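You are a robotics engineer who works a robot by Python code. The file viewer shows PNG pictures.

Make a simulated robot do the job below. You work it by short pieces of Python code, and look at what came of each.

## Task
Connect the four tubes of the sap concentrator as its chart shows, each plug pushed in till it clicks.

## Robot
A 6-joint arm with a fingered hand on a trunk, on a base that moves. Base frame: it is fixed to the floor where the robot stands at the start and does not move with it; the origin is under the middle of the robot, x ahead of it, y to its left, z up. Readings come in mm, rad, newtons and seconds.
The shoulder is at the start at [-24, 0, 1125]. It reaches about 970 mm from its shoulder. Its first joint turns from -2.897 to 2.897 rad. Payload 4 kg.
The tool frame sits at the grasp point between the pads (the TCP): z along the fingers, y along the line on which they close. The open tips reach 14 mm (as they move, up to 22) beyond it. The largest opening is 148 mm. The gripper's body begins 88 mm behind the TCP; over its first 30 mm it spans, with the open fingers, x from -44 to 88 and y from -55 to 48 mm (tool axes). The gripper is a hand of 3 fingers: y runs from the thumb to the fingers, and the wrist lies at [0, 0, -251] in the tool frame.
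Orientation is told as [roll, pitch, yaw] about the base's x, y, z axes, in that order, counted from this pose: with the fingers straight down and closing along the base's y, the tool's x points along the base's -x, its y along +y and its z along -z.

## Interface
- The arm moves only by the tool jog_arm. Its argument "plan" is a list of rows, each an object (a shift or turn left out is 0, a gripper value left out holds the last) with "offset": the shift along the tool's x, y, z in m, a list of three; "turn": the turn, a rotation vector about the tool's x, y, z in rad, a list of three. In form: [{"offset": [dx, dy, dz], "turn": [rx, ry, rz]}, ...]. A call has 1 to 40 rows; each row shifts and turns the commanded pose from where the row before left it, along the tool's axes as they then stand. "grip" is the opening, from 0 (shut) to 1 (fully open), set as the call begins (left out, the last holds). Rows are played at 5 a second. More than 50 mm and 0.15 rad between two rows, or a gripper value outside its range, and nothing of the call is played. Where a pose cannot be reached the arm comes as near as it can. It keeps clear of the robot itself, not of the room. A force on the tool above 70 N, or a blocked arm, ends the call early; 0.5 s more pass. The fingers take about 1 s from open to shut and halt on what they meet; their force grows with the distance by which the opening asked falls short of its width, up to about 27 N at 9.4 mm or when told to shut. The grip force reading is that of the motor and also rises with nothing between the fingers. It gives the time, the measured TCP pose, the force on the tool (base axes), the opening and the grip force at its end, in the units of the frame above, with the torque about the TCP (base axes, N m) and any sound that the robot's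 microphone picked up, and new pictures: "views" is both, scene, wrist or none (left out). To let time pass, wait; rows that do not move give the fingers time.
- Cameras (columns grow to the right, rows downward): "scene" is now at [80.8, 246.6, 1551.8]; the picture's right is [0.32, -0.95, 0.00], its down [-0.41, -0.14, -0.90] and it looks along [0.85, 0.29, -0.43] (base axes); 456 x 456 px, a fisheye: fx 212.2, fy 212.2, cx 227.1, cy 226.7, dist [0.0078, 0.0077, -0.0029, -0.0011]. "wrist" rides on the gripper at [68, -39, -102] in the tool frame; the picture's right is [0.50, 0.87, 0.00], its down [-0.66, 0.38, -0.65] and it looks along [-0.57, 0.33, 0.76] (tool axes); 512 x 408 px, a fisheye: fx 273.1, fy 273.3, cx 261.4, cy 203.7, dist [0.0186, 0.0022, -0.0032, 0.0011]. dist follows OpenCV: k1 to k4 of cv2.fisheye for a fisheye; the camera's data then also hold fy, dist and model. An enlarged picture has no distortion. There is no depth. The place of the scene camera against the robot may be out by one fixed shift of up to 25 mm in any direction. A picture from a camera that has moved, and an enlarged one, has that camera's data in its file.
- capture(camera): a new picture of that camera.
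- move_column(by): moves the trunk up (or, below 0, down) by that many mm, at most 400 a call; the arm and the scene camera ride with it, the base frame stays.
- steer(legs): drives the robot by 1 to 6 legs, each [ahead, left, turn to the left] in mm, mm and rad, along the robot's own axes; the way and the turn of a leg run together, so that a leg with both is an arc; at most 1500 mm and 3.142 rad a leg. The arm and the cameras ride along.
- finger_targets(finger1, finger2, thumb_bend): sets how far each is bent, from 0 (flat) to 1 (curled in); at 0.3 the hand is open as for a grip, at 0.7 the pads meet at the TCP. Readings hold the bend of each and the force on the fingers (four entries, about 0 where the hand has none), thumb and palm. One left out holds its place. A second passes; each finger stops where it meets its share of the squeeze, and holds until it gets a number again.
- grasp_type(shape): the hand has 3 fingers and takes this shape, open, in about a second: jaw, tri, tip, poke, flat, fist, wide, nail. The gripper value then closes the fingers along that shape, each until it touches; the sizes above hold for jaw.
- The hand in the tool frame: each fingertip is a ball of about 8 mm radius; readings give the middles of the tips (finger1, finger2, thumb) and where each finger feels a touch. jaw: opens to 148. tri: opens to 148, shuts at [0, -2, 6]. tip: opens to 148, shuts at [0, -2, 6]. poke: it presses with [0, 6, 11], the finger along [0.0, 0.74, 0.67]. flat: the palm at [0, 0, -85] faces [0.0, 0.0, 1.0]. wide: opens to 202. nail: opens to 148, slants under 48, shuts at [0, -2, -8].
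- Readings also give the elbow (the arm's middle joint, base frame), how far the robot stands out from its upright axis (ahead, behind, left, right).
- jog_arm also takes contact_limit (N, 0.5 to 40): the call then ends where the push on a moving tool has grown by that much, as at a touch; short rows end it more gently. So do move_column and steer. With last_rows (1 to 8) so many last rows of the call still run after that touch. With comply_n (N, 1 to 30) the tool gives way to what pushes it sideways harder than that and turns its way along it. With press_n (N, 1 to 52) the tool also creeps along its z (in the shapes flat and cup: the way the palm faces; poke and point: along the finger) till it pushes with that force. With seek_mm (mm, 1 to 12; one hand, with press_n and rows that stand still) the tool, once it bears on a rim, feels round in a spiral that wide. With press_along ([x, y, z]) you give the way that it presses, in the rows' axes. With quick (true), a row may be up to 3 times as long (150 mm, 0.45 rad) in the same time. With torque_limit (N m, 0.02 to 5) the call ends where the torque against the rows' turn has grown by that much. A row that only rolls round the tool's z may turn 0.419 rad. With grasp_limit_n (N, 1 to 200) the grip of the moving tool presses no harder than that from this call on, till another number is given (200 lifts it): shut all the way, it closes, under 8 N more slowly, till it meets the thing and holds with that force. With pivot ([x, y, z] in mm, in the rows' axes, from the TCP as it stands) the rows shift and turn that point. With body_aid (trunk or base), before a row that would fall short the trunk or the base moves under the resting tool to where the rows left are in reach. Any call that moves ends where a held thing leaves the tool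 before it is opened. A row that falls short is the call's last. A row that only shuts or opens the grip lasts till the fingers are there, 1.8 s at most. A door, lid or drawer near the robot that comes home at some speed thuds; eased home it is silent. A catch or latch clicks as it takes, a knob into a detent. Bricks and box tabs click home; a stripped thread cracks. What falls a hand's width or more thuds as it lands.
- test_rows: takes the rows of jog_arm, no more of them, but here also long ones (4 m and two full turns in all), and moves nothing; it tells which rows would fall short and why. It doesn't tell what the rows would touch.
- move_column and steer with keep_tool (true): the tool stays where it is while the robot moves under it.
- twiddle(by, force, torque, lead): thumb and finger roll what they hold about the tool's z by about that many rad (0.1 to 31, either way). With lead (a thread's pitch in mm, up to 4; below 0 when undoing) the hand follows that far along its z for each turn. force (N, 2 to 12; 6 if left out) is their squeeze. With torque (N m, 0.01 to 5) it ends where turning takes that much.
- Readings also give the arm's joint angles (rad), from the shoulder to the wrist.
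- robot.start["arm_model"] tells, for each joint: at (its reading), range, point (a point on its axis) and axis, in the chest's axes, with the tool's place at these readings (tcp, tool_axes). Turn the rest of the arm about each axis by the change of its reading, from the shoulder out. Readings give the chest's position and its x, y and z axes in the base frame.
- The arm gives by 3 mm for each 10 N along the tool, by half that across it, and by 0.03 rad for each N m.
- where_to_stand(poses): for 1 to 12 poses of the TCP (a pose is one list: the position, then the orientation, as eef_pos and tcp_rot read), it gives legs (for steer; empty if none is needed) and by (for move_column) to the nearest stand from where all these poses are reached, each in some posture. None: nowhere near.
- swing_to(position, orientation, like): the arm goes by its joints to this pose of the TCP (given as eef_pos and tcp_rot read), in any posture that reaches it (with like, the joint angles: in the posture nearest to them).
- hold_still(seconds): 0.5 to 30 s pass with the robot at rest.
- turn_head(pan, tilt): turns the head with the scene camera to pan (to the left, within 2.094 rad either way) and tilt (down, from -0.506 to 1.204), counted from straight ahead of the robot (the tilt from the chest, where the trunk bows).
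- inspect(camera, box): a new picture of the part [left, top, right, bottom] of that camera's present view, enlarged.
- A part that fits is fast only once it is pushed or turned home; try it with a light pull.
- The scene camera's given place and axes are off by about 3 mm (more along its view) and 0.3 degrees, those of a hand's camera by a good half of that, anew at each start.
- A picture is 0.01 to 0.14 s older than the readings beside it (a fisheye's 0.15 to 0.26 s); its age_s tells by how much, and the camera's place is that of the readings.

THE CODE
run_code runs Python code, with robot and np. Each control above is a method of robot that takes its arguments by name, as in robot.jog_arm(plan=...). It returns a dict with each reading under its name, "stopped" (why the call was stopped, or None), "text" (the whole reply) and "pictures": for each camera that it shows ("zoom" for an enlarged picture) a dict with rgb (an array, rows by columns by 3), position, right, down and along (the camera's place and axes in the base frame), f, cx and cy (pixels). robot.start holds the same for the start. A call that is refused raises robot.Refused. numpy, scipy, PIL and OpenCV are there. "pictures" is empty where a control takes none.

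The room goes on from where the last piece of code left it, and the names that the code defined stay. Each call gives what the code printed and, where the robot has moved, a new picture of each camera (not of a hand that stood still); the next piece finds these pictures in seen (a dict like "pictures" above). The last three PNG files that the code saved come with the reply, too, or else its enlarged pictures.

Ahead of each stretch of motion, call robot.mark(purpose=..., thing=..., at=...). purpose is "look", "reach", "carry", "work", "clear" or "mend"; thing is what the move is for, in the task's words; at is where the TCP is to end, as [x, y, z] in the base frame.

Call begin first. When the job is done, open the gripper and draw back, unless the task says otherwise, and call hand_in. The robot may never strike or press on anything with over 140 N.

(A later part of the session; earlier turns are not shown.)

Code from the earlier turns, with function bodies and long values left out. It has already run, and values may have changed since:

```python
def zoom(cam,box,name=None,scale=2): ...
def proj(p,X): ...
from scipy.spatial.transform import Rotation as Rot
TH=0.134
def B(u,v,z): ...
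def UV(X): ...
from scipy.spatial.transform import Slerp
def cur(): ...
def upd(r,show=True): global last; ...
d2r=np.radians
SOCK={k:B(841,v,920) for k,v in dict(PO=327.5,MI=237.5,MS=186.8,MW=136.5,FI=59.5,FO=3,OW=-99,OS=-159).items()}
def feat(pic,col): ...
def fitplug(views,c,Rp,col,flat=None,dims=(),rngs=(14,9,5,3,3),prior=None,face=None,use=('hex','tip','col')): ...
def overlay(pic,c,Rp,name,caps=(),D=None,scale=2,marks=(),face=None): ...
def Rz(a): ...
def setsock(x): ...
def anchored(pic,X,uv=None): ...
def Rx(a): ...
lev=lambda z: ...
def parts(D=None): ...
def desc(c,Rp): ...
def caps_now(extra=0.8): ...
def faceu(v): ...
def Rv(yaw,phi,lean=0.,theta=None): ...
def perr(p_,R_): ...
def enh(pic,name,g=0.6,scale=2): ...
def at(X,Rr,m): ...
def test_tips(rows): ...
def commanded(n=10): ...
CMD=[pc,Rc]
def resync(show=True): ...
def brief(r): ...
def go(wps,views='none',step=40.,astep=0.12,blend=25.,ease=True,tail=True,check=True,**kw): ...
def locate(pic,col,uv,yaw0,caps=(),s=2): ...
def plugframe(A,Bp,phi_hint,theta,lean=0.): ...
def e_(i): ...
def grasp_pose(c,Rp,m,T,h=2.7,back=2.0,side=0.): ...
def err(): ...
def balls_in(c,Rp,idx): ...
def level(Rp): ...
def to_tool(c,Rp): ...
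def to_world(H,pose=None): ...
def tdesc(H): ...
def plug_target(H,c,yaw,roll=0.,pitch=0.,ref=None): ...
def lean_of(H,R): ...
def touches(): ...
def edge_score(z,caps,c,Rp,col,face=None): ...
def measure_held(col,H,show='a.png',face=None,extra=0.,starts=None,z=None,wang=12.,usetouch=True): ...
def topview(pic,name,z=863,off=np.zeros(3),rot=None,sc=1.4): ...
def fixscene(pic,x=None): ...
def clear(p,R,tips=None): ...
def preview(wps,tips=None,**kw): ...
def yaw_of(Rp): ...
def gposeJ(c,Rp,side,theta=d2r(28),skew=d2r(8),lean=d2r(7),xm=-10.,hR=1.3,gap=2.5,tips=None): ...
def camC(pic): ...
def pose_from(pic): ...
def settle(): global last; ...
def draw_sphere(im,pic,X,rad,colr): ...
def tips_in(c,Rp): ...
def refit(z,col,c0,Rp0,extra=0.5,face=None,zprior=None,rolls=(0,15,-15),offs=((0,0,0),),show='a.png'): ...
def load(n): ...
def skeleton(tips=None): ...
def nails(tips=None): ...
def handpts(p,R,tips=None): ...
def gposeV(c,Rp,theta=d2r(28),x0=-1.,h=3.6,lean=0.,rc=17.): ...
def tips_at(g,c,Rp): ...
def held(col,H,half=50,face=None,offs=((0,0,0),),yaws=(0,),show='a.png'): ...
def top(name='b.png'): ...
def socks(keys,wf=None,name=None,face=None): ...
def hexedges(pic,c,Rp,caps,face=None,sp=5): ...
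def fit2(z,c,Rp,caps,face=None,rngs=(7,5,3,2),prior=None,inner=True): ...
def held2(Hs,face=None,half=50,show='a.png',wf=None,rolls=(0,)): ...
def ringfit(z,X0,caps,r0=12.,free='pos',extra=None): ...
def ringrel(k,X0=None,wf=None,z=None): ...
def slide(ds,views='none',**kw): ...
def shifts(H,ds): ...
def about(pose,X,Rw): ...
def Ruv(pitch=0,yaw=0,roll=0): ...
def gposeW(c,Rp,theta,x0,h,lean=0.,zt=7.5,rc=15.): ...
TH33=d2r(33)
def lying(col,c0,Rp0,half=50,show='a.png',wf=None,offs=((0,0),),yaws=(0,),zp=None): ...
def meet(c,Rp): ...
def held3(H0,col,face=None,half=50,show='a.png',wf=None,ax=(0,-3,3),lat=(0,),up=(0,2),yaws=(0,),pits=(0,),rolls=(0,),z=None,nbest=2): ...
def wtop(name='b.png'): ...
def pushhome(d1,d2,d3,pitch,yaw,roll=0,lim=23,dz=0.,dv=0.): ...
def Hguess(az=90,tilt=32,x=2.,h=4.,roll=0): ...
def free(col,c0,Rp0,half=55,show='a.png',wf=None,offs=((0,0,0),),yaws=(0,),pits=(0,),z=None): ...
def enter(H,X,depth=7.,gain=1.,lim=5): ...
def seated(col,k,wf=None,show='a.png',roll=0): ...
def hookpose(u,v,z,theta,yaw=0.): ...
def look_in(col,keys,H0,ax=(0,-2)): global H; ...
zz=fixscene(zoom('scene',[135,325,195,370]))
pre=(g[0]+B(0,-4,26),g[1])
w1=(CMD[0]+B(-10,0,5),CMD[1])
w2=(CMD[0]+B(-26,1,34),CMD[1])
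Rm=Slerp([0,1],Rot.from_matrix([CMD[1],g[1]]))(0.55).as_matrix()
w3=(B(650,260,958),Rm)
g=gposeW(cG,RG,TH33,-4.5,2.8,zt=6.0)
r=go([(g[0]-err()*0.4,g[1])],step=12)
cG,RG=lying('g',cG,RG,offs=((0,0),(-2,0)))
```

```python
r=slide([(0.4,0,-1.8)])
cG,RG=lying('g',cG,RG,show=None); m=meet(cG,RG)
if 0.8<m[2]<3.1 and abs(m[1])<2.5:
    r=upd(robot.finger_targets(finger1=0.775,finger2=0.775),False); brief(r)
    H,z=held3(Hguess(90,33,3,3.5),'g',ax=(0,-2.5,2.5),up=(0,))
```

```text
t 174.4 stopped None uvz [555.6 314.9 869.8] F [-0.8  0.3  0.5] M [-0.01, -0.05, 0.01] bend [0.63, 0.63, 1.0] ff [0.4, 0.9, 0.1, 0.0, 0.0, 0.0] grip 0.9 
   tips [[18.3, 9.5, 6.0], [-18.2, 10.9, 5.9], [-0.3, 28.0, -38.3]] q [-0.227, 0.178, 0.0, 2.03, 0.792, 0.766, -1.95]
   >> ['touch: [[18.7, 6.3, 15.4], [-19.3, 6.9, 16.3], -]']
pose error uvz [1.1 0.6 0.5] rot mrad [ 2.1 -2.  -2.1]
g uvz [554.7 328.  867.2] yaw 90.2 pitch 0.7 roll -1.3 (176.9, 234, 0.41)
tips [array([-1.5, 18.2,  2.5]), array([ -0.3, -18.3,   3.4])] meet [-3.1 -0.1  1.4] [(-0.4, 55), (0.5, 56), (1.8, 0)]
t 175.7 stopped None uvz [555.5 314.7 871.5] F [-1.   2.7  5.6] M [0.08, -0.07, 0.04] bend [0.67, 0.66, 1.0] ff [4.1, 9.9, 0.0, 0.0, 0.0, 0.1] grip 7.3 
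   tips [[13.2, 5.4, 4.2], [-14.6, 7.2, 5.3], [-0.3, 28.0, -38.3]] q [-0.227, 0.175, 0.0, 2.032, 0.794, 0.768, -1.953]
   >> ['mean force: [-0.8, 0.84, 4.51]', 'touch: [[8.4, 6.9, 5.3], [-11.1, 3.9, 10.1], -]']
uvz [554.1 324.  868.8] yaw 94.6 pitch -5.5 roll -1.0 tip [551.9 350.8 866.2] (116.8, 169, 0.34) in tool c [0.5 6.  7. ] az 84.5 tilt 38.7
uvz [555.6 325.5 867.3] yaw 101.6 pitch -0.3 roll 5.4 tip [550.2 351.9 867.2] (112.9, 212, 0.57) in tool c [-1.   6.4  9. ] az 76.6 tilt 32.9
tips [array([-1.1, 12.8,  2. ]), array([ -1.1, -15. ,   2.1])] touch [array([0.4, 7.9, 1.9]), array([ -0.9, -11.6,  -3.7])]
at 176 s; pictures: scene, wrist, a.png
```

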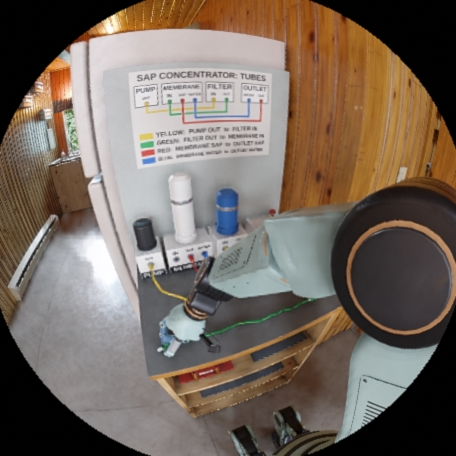

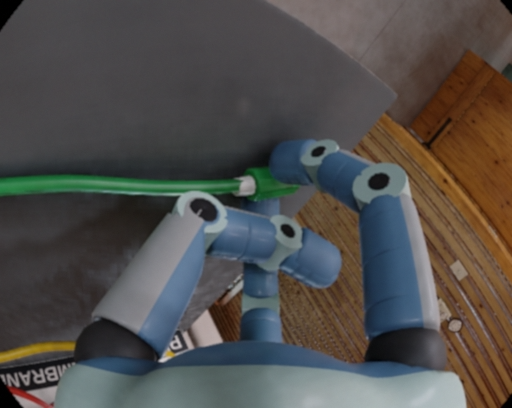

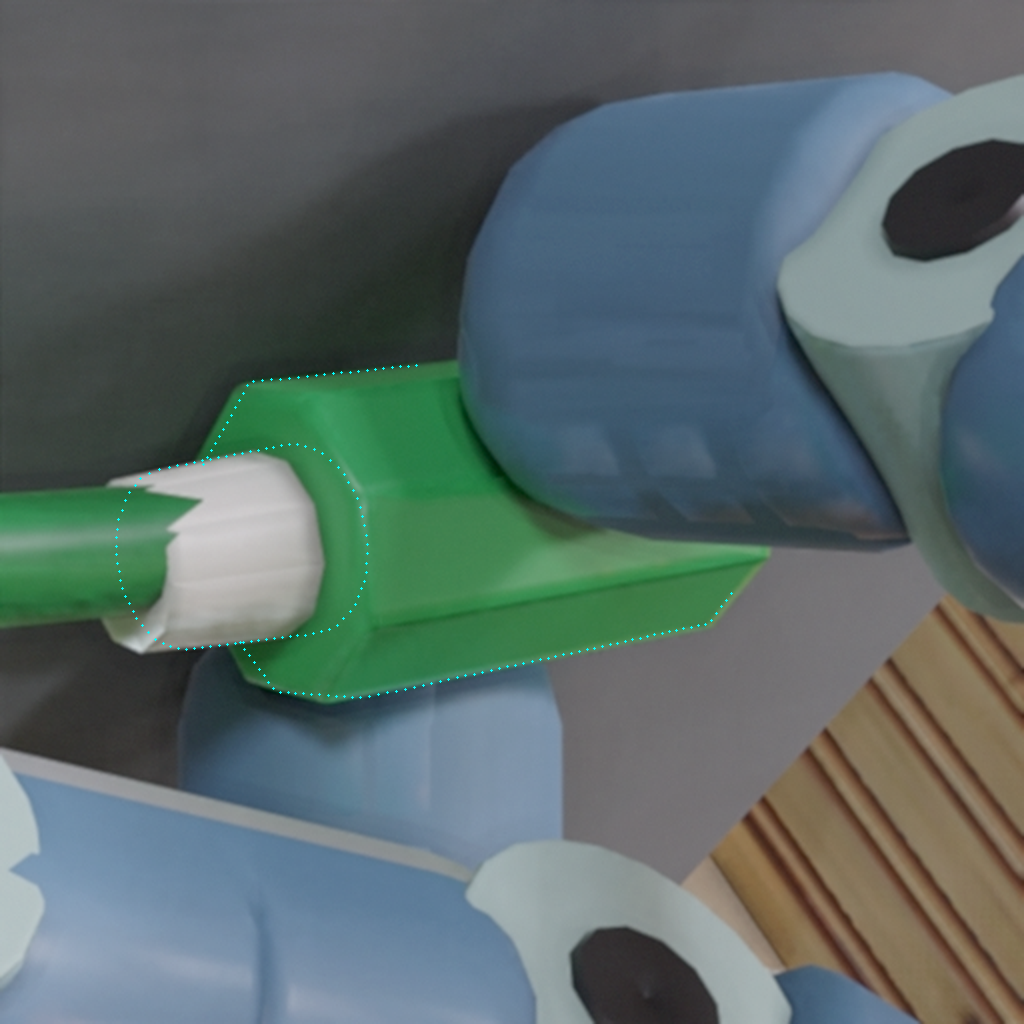

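```python
r=slide([(0,0,1.2),(0,0,1.3),(0,0,0),(0,0,0)])
H,z=held3(Hguess(84,33,3,3.5,4),'g',ax=(0,-2.5),up=(0,),yaws=(0,7))
```

```text
t 177.8 stopped None uvz [554.4 313.3 871.9] F [-1.7  0.8  4. ] M [0.04, -0.08, 0.04] bend [0.68, 0.66, 1.0] ff [3.3, 8.2, 0.0, 0.1, 0.0, 0.1] grip 5.7 
   tips [[12.0, 5.0, 4.7], [-16.0, 4.1, 6.6], [-0.3, 28.0, -38.3]] q [-0.229, 0.171, 0.0, 2.03, 0.789, 0.77, -1.944]
   >> ['mean force: [-0.4, 1.15, 4.47]', 'touch: [[5.6, 4.5, 5.2], [-14.9, 1.7, 11.1], -]']
pose error uvz [-0.  -1.   0.1] rot mrad [ 4.1 -3.  -2.1]
uvz [556.7 325.7 867.5] yaw 94.2 pitch -0.1 roll 10.9 tip [554.7 352.7 867.5] (122.0, 225, 0.51) in tool c [-2.6  4.4  9.4] az 85.3 tilt 33.1
uvz [556.7 325.7 867.5] yaw 94.2 pitch -0.1 roll 10.9 tip [554.7 352.7 867.5] (122.0, 225, 0.5) in tool c [-2.6  4.4  9.4] az 85.3 tilt 33.1
tips [array([-1. , 14.7,  4.2]), array([ -2.6, -13.3,   2.2])] touch [array([-1.6,  8.3,  3.6]), array([ -2.1, -12.2,  -2.9])]
at 178 s; pictures: scene, wrist, a.png
```

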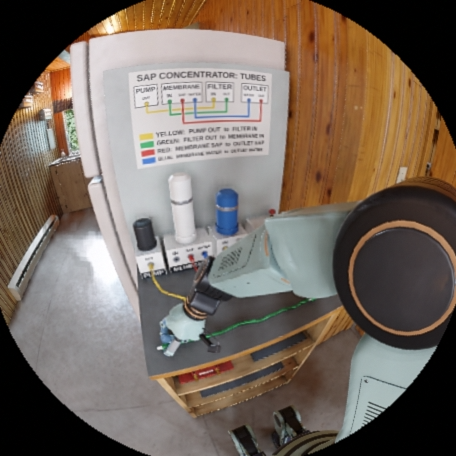

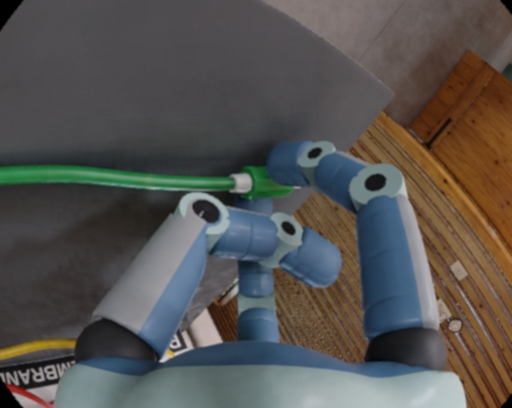

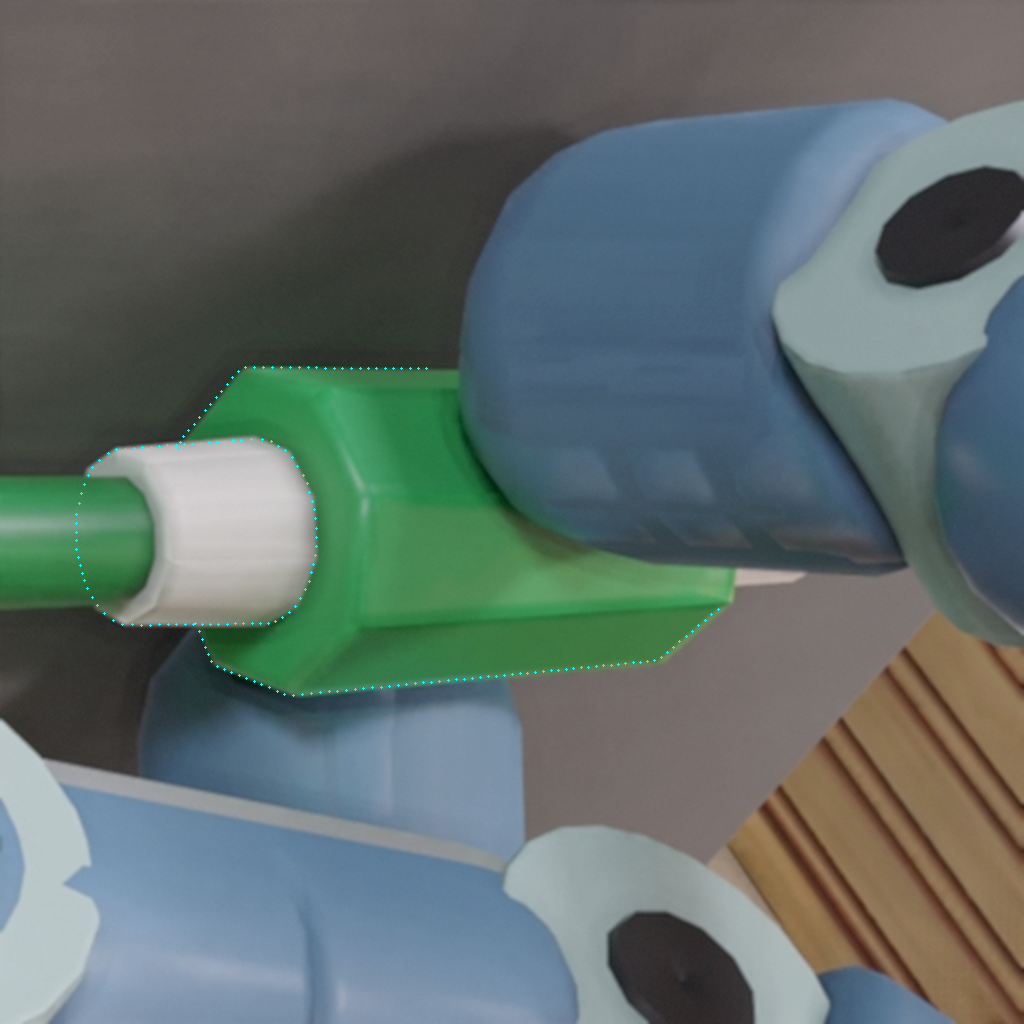

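```python
r=slide([(0,0,3),(0,0,4)])
r=upd(robot.finger_targets(finger1=0.778,finger2=0.775),False); brief(r)
H,z=held3(Hguess(86,33,2,3.5,8),'g',ax=(0,-2.5),up=(0,),yaws=(0,))
```

```text
t 179.3 stopped None uvz [554.  313.5 878. ] F [-0.3  0.1  0.5] M [0.02, 0.0, 0.01] bend [0.7, 0.66, 1.0] ff [2.2, 2.3, 0.0, 0.1, 0.0, 0.0] grip 2.0 
   tips [[11.5, 3.1, 3.3], [-15.7, 1.4, 5.9], [-0.3, 28.0, -38.3]] q [-0.229, 0.161, 0.0, 2.025, 0.775, 0.782, -1.925]
   >> ['touch: [[4.3, 2.2, 5.3], [-9.9, 1.1, 4.9], -]']
pose error uvz [-0.4 -0.8 -0.8] rot mrad [ 0.  -1.  -3.1]
t 180.3 stopped None uvz [554.1 313.6 878.5] F [ 0.9 -0.2 -0.5] M [0.01, -0.02, -0.04] bend [0.7, 0.67, 1.0] ff [10.7, 10.6, 0.0, 0.1, 0.1, 0.1] grip 10.4 
   tips [[10.2, 1.7, 3.5], [-15.0, 1.4, 4.8], [-0.3, 28.0, -38.3]] q [-0.229, 0.161, 0.0, 2.025, 0.773, 0.784, -1.923]
   >> ['mean force: [-0.15, 0.34, 0.06]', 'touch: [[4.7, 0.9, 4.7], [-10.3, 0.6, 5.2], -]']
uvz [558.3 319.8 871.5] yaw 94.0 pitch 0.6 roll 11.2 tip [556.4 346.8 871.8] (115.3, 197, 0.47) in tool c [-3.3  0.7  8.7] az 85.5 tilt 32.5
uvz [558.3 319.8 871.5] yaw 94.0 pitch 0.6 roll 11.2 tip [556.4 346.8 871.8] (115.3, 197, 0.47) in tool c [-3.3  0.7  8.7] az 85.5 tilt 32.5
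tips [array([-1.1, 13.6,  4.9]), array([ -2.3, -11.6,   3.7])] touch [array([-1.5,  8.1,  3.5]), array([-2.5, -6.9,  2.9])]
at 180 s; pictures: scene, wrist, a.png
```

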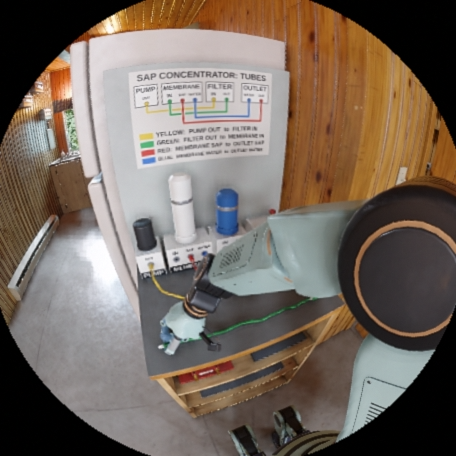

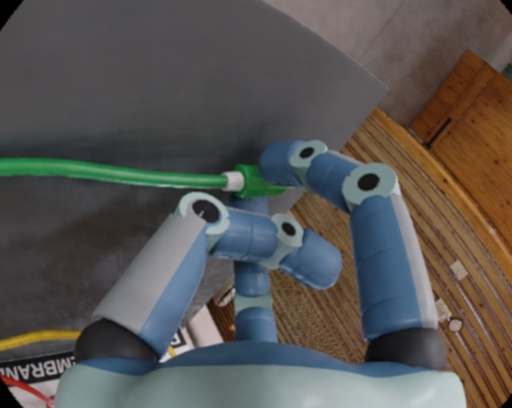

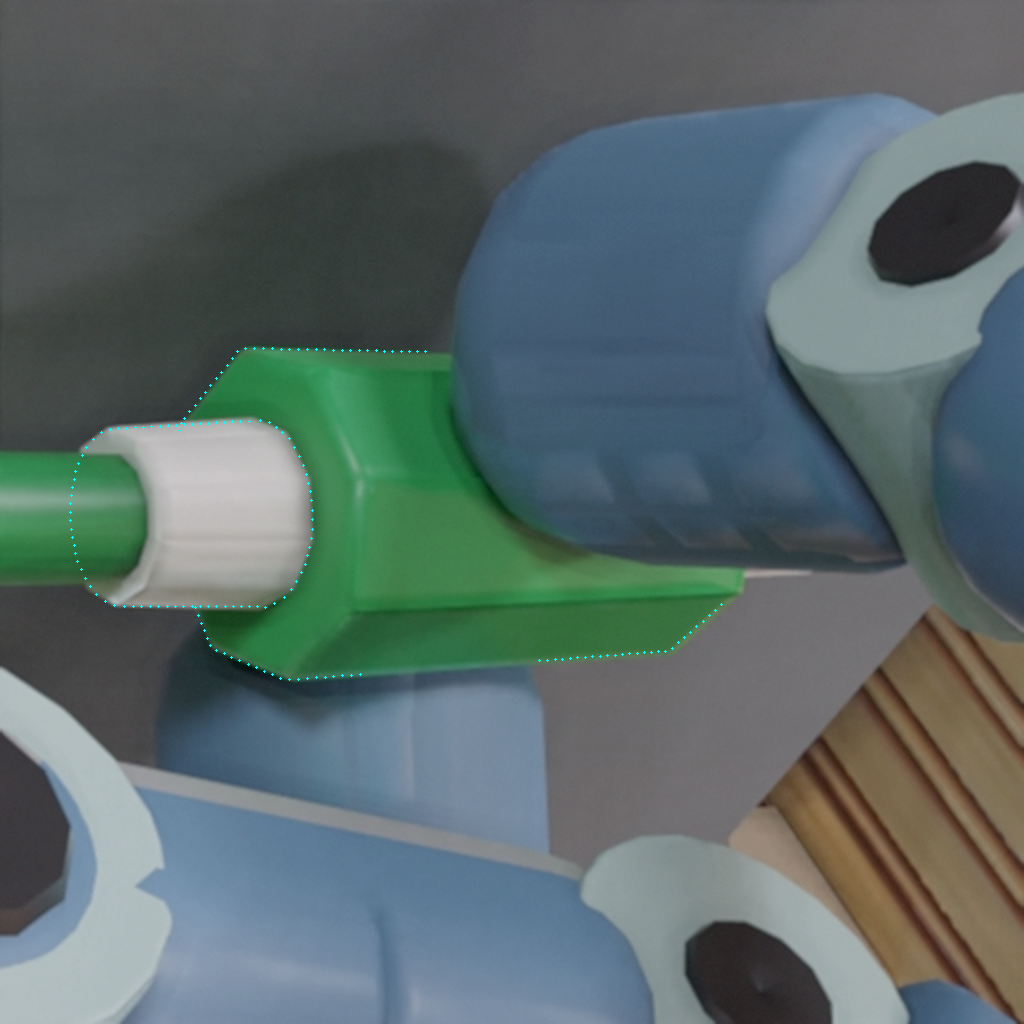

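```python
robot.mark(purpose='carry',thing='green plug to MEMBRANE IN',at=[float(x) for x in plug_target(H,SOCK['MI']-B(13,0,0),0.)[0]])
print(np.degrees(lean_of(H,CMD[1])))
ws=[plug_target(H,B(572,316,905),d2r(82)),plug_target(H,B(630,298,940),d2r(52)),plug_target(H,B(720,262,942),d2r(16)),plug_target(H,B(782,239,924),d2r(-1),pitch=d2r(-1)),plug_target(H,B(801,235.5,919.5),d2r(-1.5),pitch=d2r(-1))]
preview(ws,step=28,astep=0.125,blend=14)
r=go(ws,step=28,astep=0.125,blend=14)
XR=look_in('g',('MI','PO'),Hguess(85,31,2,4.3,11))
_=top()
```

```text
-2.466470636613767
16 rows; table (15.0, 56) box (28.0, 1) wall [372.3, 372.7, 372.6] (372.3, 52) | end ([(52.2, 56), (54.6, 55), (54.7, 6)], [(28.0, 1), (28.5, 2), (30.2, 0)], [(437.2, 10)])
every row is in reach
t 184.2 stopped None uvz [794.3 239.3 925.3] F [ 0.5 -0.2 -0.2] M [-0.02, -0.03, 0.0] bend [0.7, 0.67, 1.0] ff [10.8, 10.7, 0.0, 0.0, 0.1, 0.0] grip 11.0 
   tips [[10.2, 1.7, 3.5], [-15.0, 1.4, 4.8], [-0.3, 28.0, -38.3]] q [-0.307, 0.368, 0.0, 1.51, -0.414, 0.572, 0.677]
   >> ['touch: [[5.0, 1.8, 4.5], [-10.4, -0.1, 5.1], -]']
pose error uvz [-1.9  0.4 -1.4] rot mrad [ 2.5 -2.5  3.4]
uvz [800.3 235.7 917.6] yaw -0.2 pitch 2.5 roll 14.8 tip [827.3 235.6 918.7] (120.7, 198, 0.45) in tool c [-3.3  0.9  9.3] az 84.2 tilt 29.2
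uvz [800.3 235.6 917.6] yaw -0.2 pitch 2.5 roll 14.8 tip [827.3 235.6 918.7] (120.1, 198, 0.47) in tool c [-3.3  0.9  9.3] az 84.2 tilt 29.2
tips [array([-1.2, 13.4,  6. ]), array([ -2.9, -11.6,   3.6])] touch [array([-1. ,  8.2,  5. ]), array([-3.6, -6.9,  2.8])]
PO [839.3 324.8 919. ] (92, 0.19)
at 184 s; pictures: scene, wrist, a.png, b.png
```

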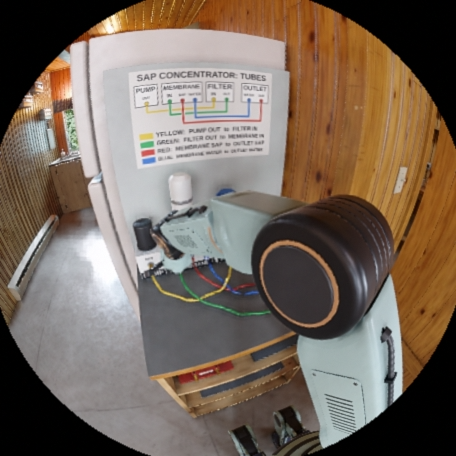

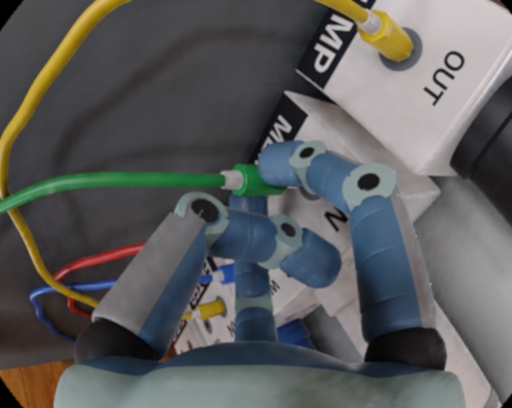

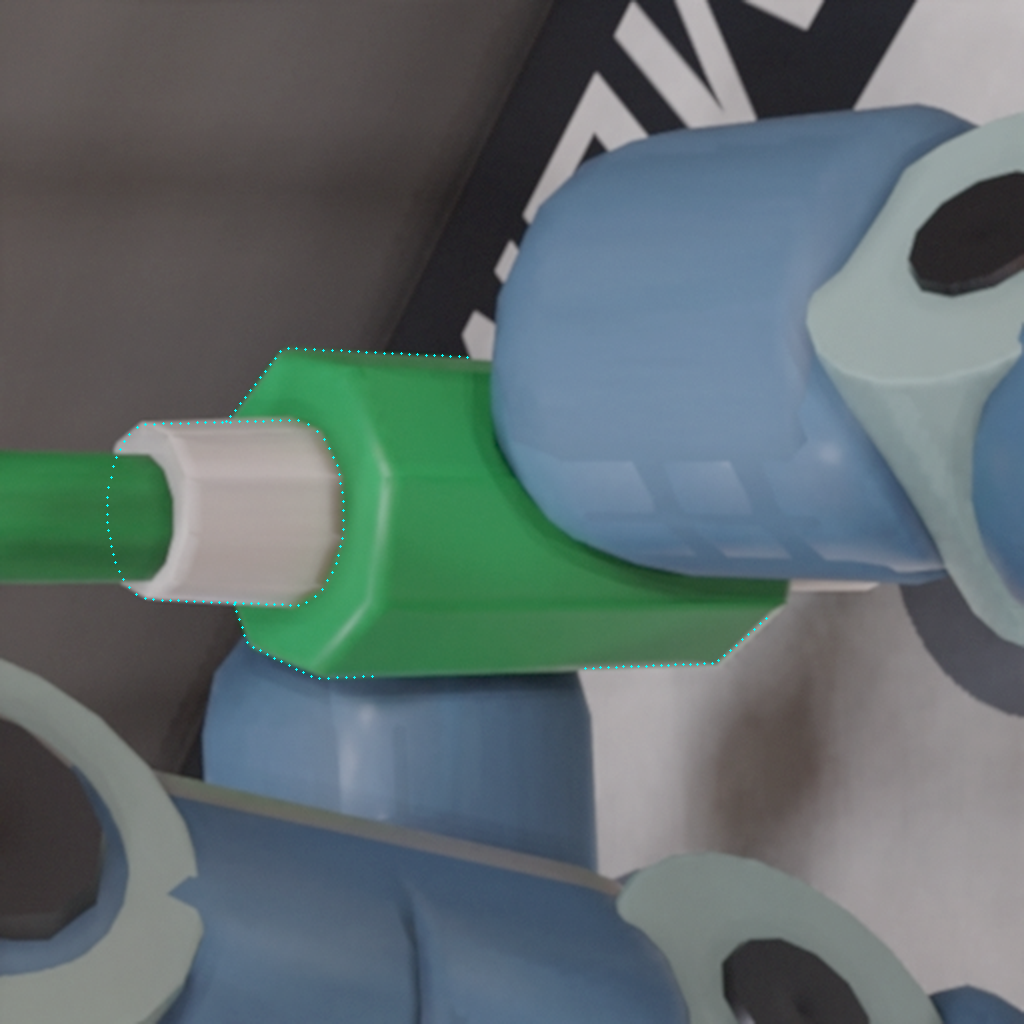

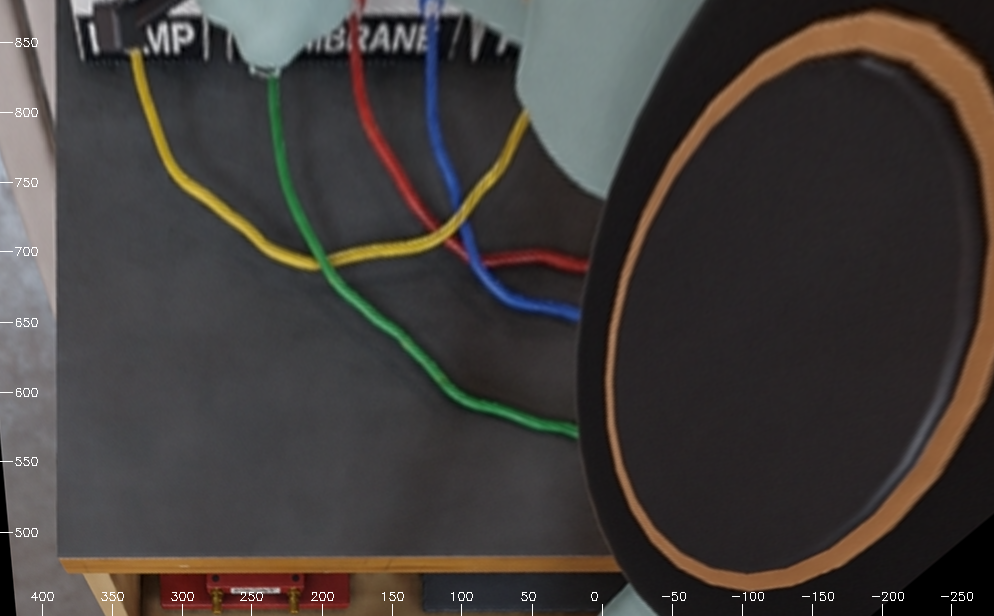

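```python
robot.mark(purpose='work',thing='push green plug into MEMBRANE IN',at=[float(x) for x in CMD[0]+B(26,0,0)])
r=enter(H,XR['PO']+B(0.4,-89.5,0.1),depth=7.5,gain=0.8)
XR=look_in('g',('MI','PO'),H); print(clear(*cur()))
```

```text
turn [ 0.5 -2.5] shift [12.3 -0.3  0.4]
t 186.1 stopped None uvz [814.7 239.6 927.1] F [-3.8 -1.1  0.8] M [-0.01, 0.01, -0.01] bend [0.7, 0.68, 1.0] ff [10.2, 10.6, 0.1, 0.0, 0.0, 0.0] grip 10.2 
   tips [[10.8, -0.1, 3.1], [-14.4, -0.4, 5.4], [-0.3, 28.0, -38.3]] q [-0.293, 0.436, 0.0, 1.368, -0.333, 0.674, 0.585]
   >> ['touch: [[5.7, 0.0, 6.0], [-8.6, -1.2, 5.8], -]']
pose error uvz [-1.5  1.1 -1.1] rot mrad [-5.4  7.  -2.4]
uvz [820.1 236.5 918. ] yaw -0.0 pitch 3.4 roll 19.0 tip [847.  236.4 919.6] (93.0, 192, 0.76) in tool c [-2.9 -0.8 10.1] az 84.1 tilt 25.8
uvz [821.9 235.9 917.6] yaw -5.4 pitch -3.0 roll 18.6 tip [848.8 233.3 916.2] (72.4, 153, 0.77) in tool c [-3.4  0.7 11.4] az 90.4 tilt 32.1
tips [array([-1.6, 13.7,  7. ]), array([ -3. , -11.4,   3.9])] touch [array([-0.5,  8.6,  4.3]), array([-3. , -5.6,  3.4])]
MI [840.2 236.6 920.1] (38, 0.12)
PO [841.1 325.2 919. ] (91, 0.22)
([(51.4, 56), (53.9, 6), (54.5, 55)], [(8.6, 1), (9.1, 2), (11.8, 12)], [(438.1, 52)])
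at 186 s; pictures: scene, wrist, a.png
```

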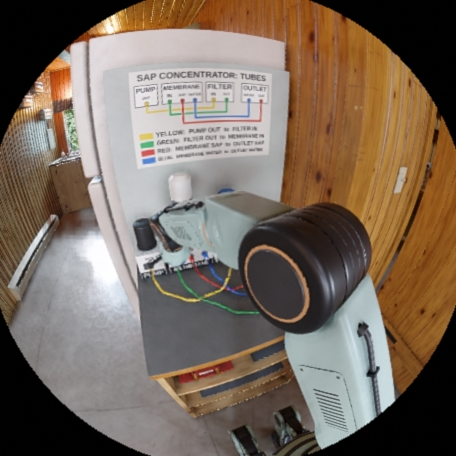

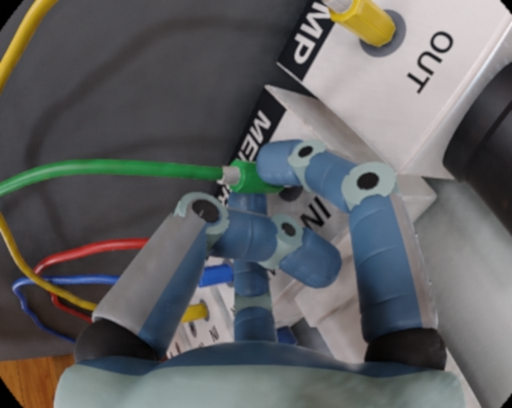

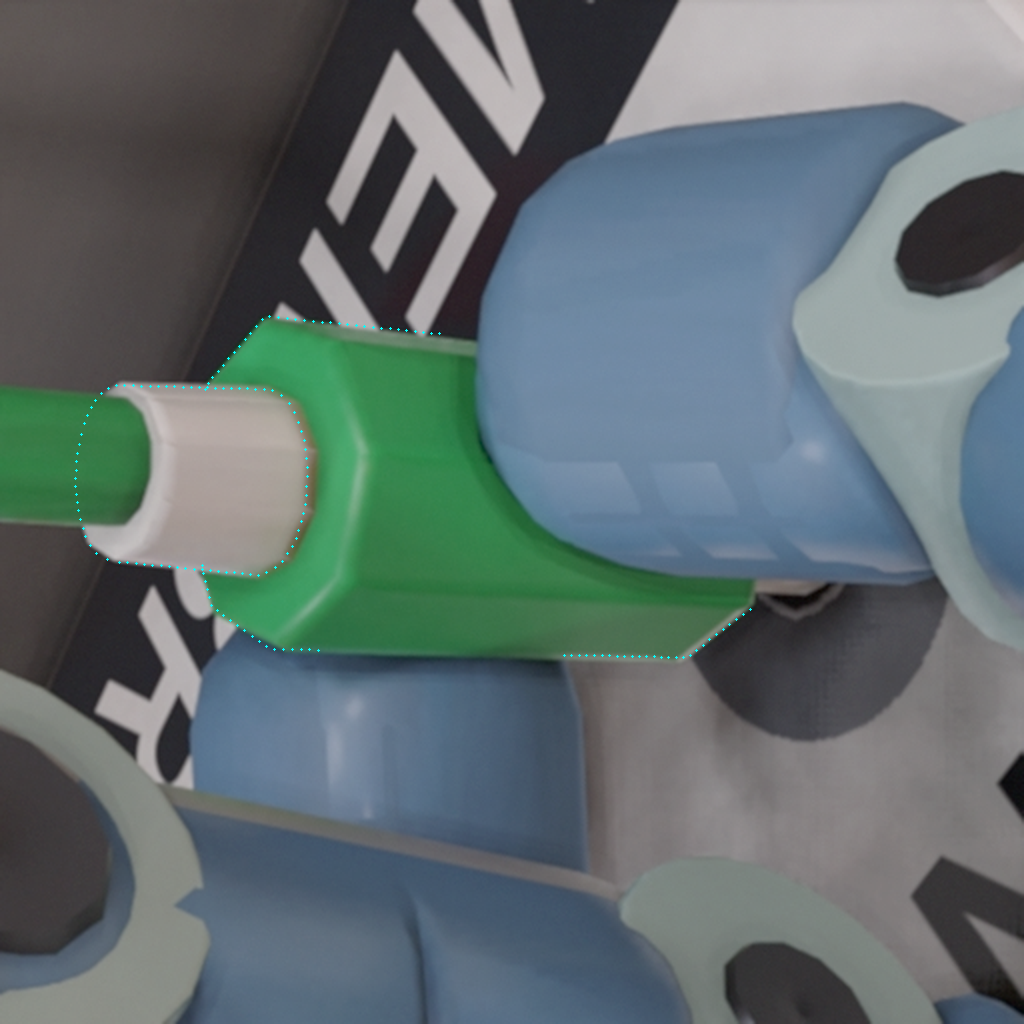

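```python
r=pushhome(6,8,12,8,3,dz=0.2)
if 'snap' in r['text']:
    r=slide([(-5,0,0),(-6,0,0),(-5,0,0),(-4,0,0),(-2,0,0)])
XR=look_in('g',('MI','PO'),Hguess(88,35,0,4.5,18),ax=(0,-2,2)); print(UV(CMD[0]))
```

```text
end clearance [(-7.5, 6), (-7.2, 0), (-7.1, 1)]
t 188.6 stopped None uvz [834.1 237.6 932.2] F [-20.1  -2.3   4.5] M [-0.04, -0.22, 0.28] bend [0.73, 0.71, 1.0] ff [24.1, 15.7, 0.0, 0.0, 0.1, 0.0] grip 20.1 
   tips [[9.0, -7.3, -0.3], [-13.8, -6.6, 2.2], [-0.7, 27.2, -39.8]] q [-0.279, 0.422, 0.0, 1.442, -0.426, 0.471, 0.614]
   >> ['touch: [[23.8, 11.9, -6.4], [-8.9, -7.4, 3.9], -]']
pose error uvz [-7.5 -0.9  3.7] rot mrad [-7.  -0.1  7.9]
uvz [821.8 242.  927.8] yaw 11.2 pitch 18.3 roll 17.1 tip [846.9 247.  936.3] (90.2, 176, 0.54) in tool c [  2.7 -12.1  -3.9] az 76.6 tilt 18.8
uvz [823.6 240.2 925.6] yaw 0.5 pitch 4.2 roll -22.3 tip [850.5 240.5 927.5] (59.4, 122, 0.72) in tool c [  0.8 -11.9  -1.1] az 87.6 tilt 33.4
tips [array([7.2, 4.9, 0.3]), array([  4.4, -17.7,  -2.3])] touch [array([21.5, 16.1, 17.5]), array([  5.8, -13. ,  -3.9])]
PO [839.8 325.3 919.4] (88, 0.27)
[841.59 238.49 928.54]
at 189 s; pictures: scene, wrist, a.png
```

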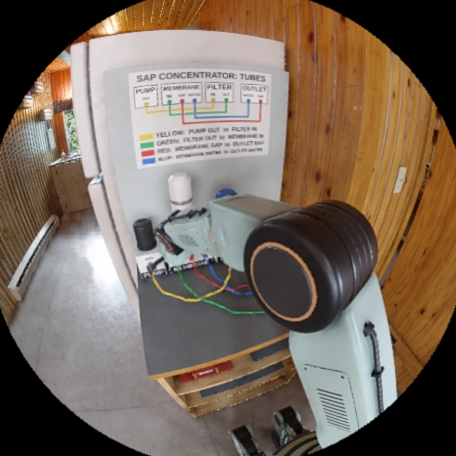

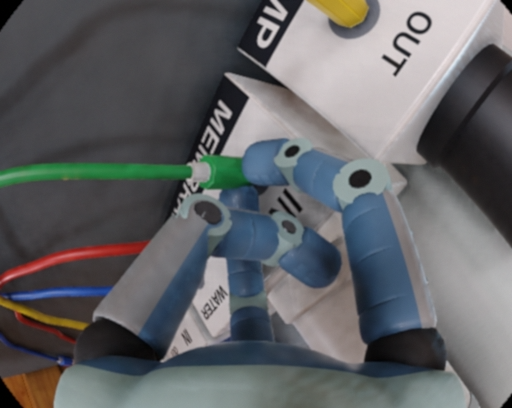

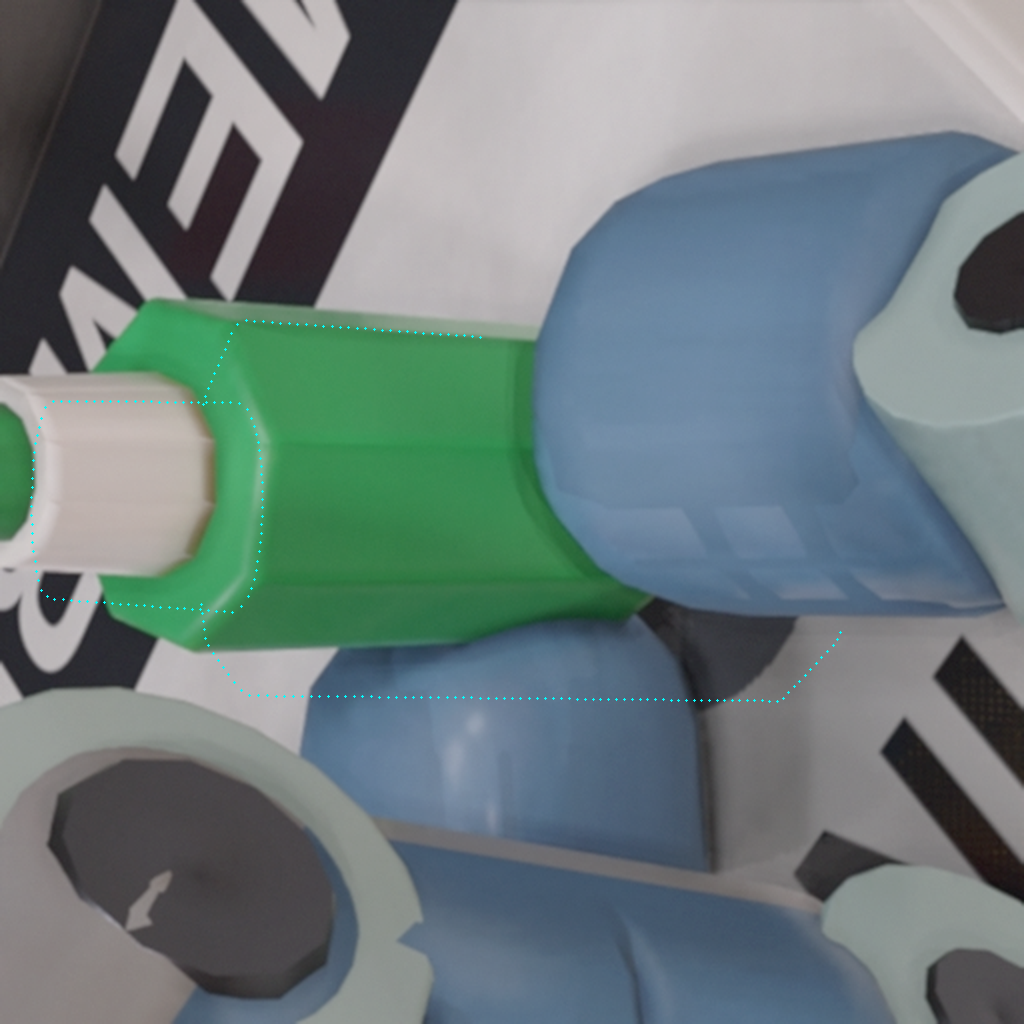

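```python
robot.mark(purpose='mend',thing='green plug in MEMBRANE IN (fingers slid; grip it anew)',at=[float(x) for x in CMD[0]+B(-30,0,-6)])
r=slide([(-4,0,0),(-5,0,-0.5),(-4,0,-0.5)])
wf=settle(); xp=ringrel('PO',SOCK['PO']+B(0.5,-0.7,1.3),wf); XMI=xp+B(0.4,-89.5,0.1)
H,z=held3(to_tool(XMI+B(-17,0,0),Rz(TH)@Rx(d2r(20))),'g',ax=(0,-2,2),up=(0,),face=840,wf=wf)
print(clear(*cur()))
```

```text
t 189.6 stopped None uvz [827.8 237.2 931.2] F [-1.8 -4.4  4.2] M [-0.06, 0.0, 0.03] bend [0.72, 0.7, 1.0] ff [9.7, 12.8, 0.0, 0.0, 0.0, 0.0] grip 11.4 
   tips [[7.8, -0.8, 2.2], [-13.2, -0.4, 2.5], [-0.4, 27.4, -41.9]] q [-0.284, 0.405, 0.0, 1.477, -0.456, 0.459, 0.653]
   >> ['touch: [[3.9, -1.2, 8.1], [-9.1, -3.4, 5.9], -]']
pose error uvz [-0.8 -1.3  3.7] rot mrad [-4.9  0.8  1.9]
PO [838.2 324.5 920.2] (89, 0.28)
uvz [821.7 235.2 919.4] yaw -1.2 pitch 3.0 roll 15.5 tip [848.6 234.6 920.8] (137.2, 240, 0.53) in tool c [ -3.4 -11.6   5.9] az 89.4 tilt 34.5
uvz [819.6 237.2 921.5] yaw -1.0 pitch 3.3 roll 5.7 tip [846.5 236.8 923.1] (121.4, 169, 0.47) in tool c [ -1.3 -12.    2.9] az 89.0 tilt 34.2
tips [array([ 6.4, 10.7, 10. ]), array([  6.7, -10.3,   9. ])] touch [array([9.6, 7. , 4.9]), array([ 6.5, -6. ,  4.7])]
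([(57.9, 56), (58.9, 55), (60.4, 6)], [(1.3, 1), (1.8, 2), (2.3, 0)], [(428.0, 52)])
at 190 s; pictures: scene, wrist, a.png
```

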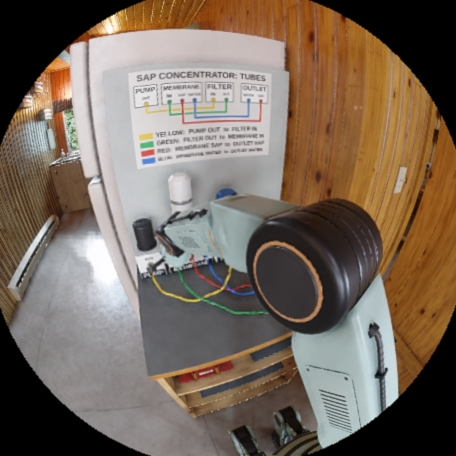

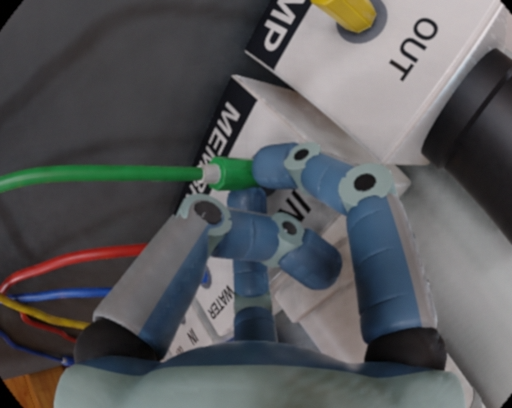

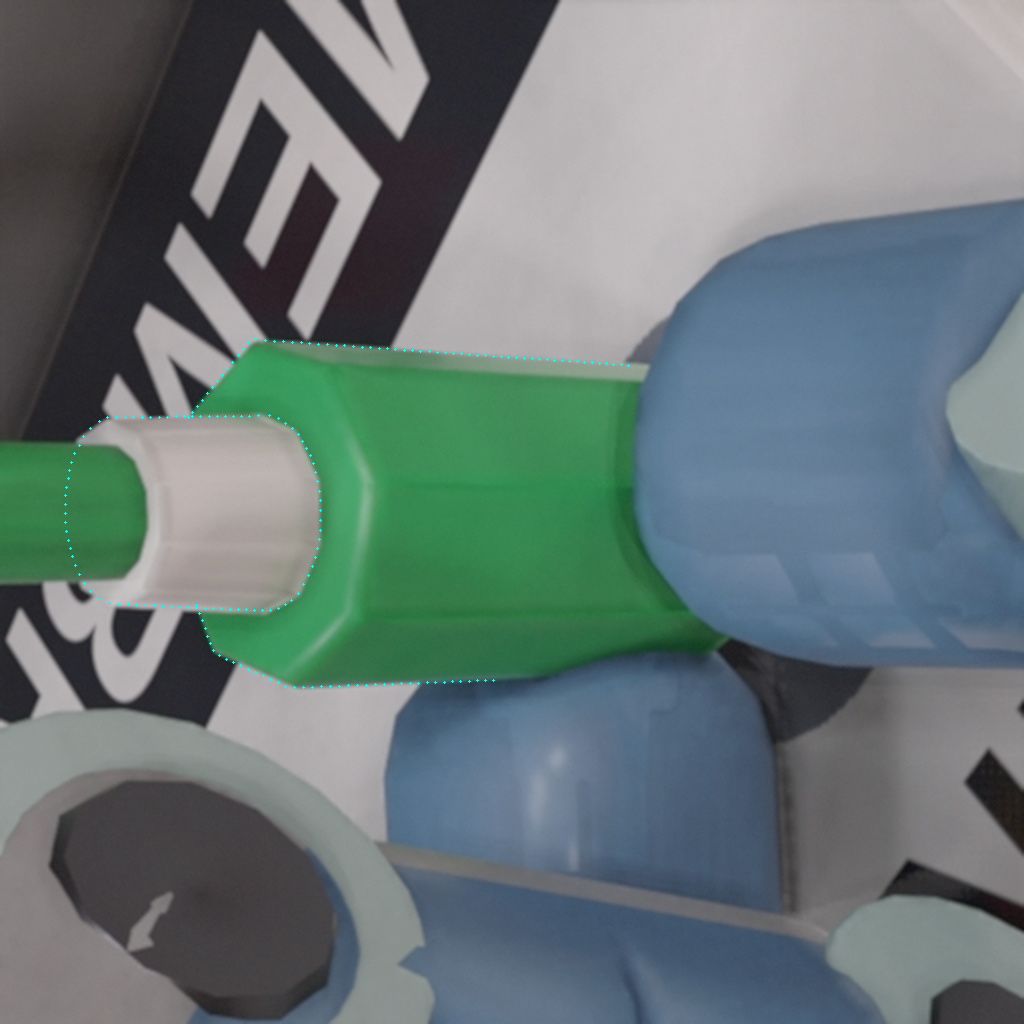

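```python
cP,RP=to_world(H)
r=upd(robot.finger_targets(finger1=0.645,finger2=0.645),False); brief(r)
R_=Ruv(0,d2r(0))@CMD[1]
tgt=XMI+B(-17-5.5,0,0.3)-R_@np.array([0,7.5,6.])
print(UV(tgt),UV(CMD[0]))
r=go([(CMD[0]+B(-11,0,0),CMD[1]),(tgt,R_)],step=7,blend=2)
wf=settle(); xp=ringrel('PO',SOCK['PO']+B(0.5,-0.7,1.3),wf); XMI=xp+B(0.4,-89.5,0.1)
H,z=held3(to_tool(XMI+B(-17,0,0),Rz(TH)@Rx(d2r(16))),'g',ax=(0,-2,2),up=(0,),face=840,wf=wf); m=meet(*to_world(H))
```

```text
t 190.9 stopped None uvz [825.3 240.4 928.8] F [-11.   -0.    2.3] M [0.03, -0.01, 0.11] bend [0.66, 0.65, 1.0] ff [8.4, 3.9, 0.1, 0.0, 0.1, 0.0] grip 6.1 
   tips [[18.3, 4.5, 0.3], [-18.5, 3.2, 4.7], [-0.5, 28.6, -40.0]] q [-0.288, 0.403, 0.0, 1.484, -0.456, 0.457, 0.654]
   >> ['mean force: [-6.2, -1.99, 0.95]', 'touch: [[21.2, 10.8, 7.8], [-18.7, 8.8, 9.8], -]']
[806.52 235.27 920.83] [828.59 238.49 927.54]
t 191.8 stopped stopped in row 3: the held thing left the tool; the commanded pose is now the measured one uvz [820.7 239.7 928. ] F [-0.5 -0.7  0. ] M [0.02, 0.01, 0.01] bend [0.64, 0.62, 1.0] ff [0.0, 0.0, 0.0, 0.1, 0.1, 0.0] grip 0.0 
   tips [[20.0, 6.7, 5.4], [-23.3, 6.1, 4.3], [0.6, 27.5, -37.8]] q [-0.29, 0.389, 0.0, 1.508, -0.475, 0.447, 0.677]
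   >> ['stopped in row 3: the held thing left the tool; the commanded pose is now the measured one']
commanded vs tracked [14.9  3.9  7.4] [-2.1  1.5  3.1] fit 0.73
pose error uvz [-0.7  0.5 -0.2] rot mrad [ 0.1 -0.7 -3.2]
PO [840.1 325.3 919.2] (89, 0.22)
uvz [824.  235.5 917.9] yaw 0.4 pitch 3.3 roll 16.0 tip [851.  235.6 919.5] (173.9, 329, 0.65) in tool c [-5.6 -4.2  9.5] az 87.3 tilt 34.0
uvz [824.  235.5 917.9] yaw 0.4 pitch 3.3 roll 16.0 tip [851.  235.6 919.5] (172.9, 329, 0.65) in tool c [-5.6 -4.2  9.5] az 87.3 tilt 34.1
tips [array([ 7.1, 24.9, 11.1]), array([  4.4, -18.3,   9.5])] touch []
tips [array([ 7.1, 24.9, 11.1]), array([  4.4, -18.3,   9.5])] meet [ 7.4  4.9 10.2] [(57.2, 56), (58.9, 55), (59.5, 6)]
at 192 s; pictures: scene, wrist, a.png
```

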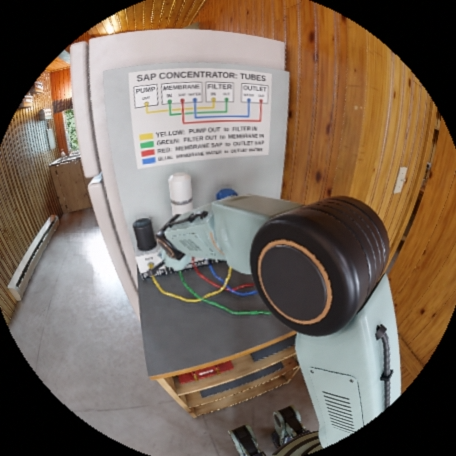

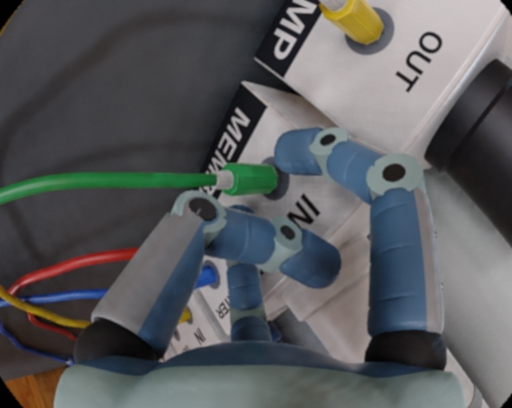

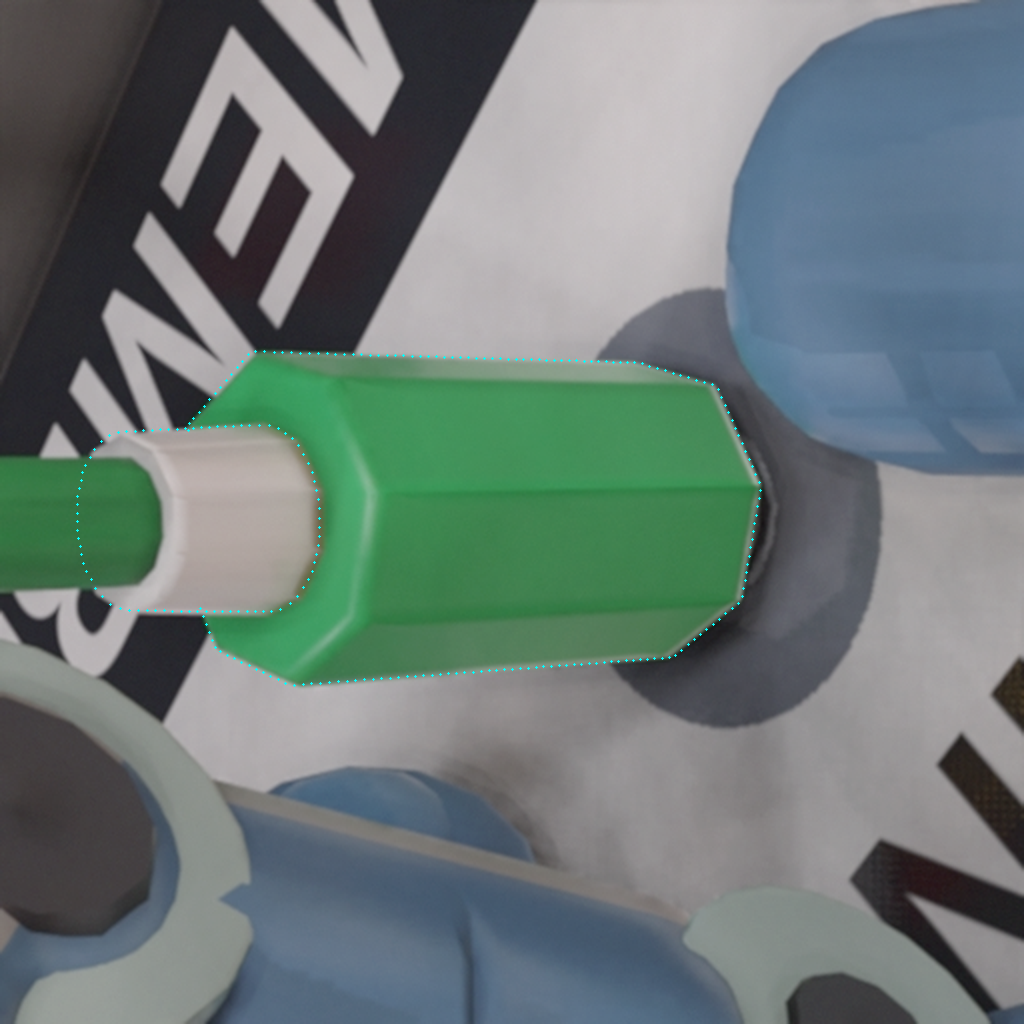

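```python
cP,RP=to_world(H); R_=CMD[1]
tgt=cP+B(-5.5,0.3,0.3)-R_@np.array([0,7.5,6.]); print(UV(tgt))
r=go([(tgt,R_)],step=8,blend=2)
wf=settle(); xp=ringrel('PO',SOCK['PO']+B(0.5,-0.7,1.3),wf); XMI=xp+B(0.4,-89.5,0.1)
H,z=held3(to_tool(XMI+B(-16.5,0,-0.5),Rz(TH)@Rx(d2r(16))),'g',ax=(0,-2,2),up=(0,),face=840,wf=wf); m=meet(*to_world(H))
```

```text
[808.91 236.   918.47]
t 193.1 stopped None uvz [808.1 236.9 918.6] F [-0.1  0.3 -0.5] M [-0.01, -0.04, 0.0] bend [0.64, 0.64, 1.0] ff [0.0, 0.0, 0.0, 0.0, 0.0, 0.0] grip 0.0 
   tips [[17.3, 10.5, 5.7], [-17.2, 10.3, 6.0], [0.6, 27.5, -37.8]] q [-0.29, 0.367, 0.0, 1.58, -0.525, 0.403, 0.733]
pose error uvz [-0.8  0.9  0.1] rot mrad [ 0.1 -0.7 -3.2]
PO [839.3 325.9 918.7] (92, 0.19)
uvz [823.4 235.9 917.6] yaw 0.0 pitch 2.7 roll 17.6 tip [850.4 236.  918.9] (162.8, 241, 0.45) in tool c [-1.5 12.   9.3] az 87.8 tilt 34.7
uvz [823.4 235.9 917.6] yaw 0.0 pitch 2.7 roll 17.6 tip [850.4 236.  918.9] (162.8, 241, 0.45) in tool c [-1.5 12.   9.3] az 87.8 tilt 34.7
tips [array([-2.9, 18.8,  2.8]), array([ -3.8, -15.7,   0.8])] touch []
tips [array([-2.9, 18.8,  2.8]), array([ -3.8, -15.7,   0.8])] meet [-5.6  1.7 -0.1] [(48.3, 56), (50.4, 6), (50.5, 55)]
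at 193 s; pictures: scene, wrist, a.png
```

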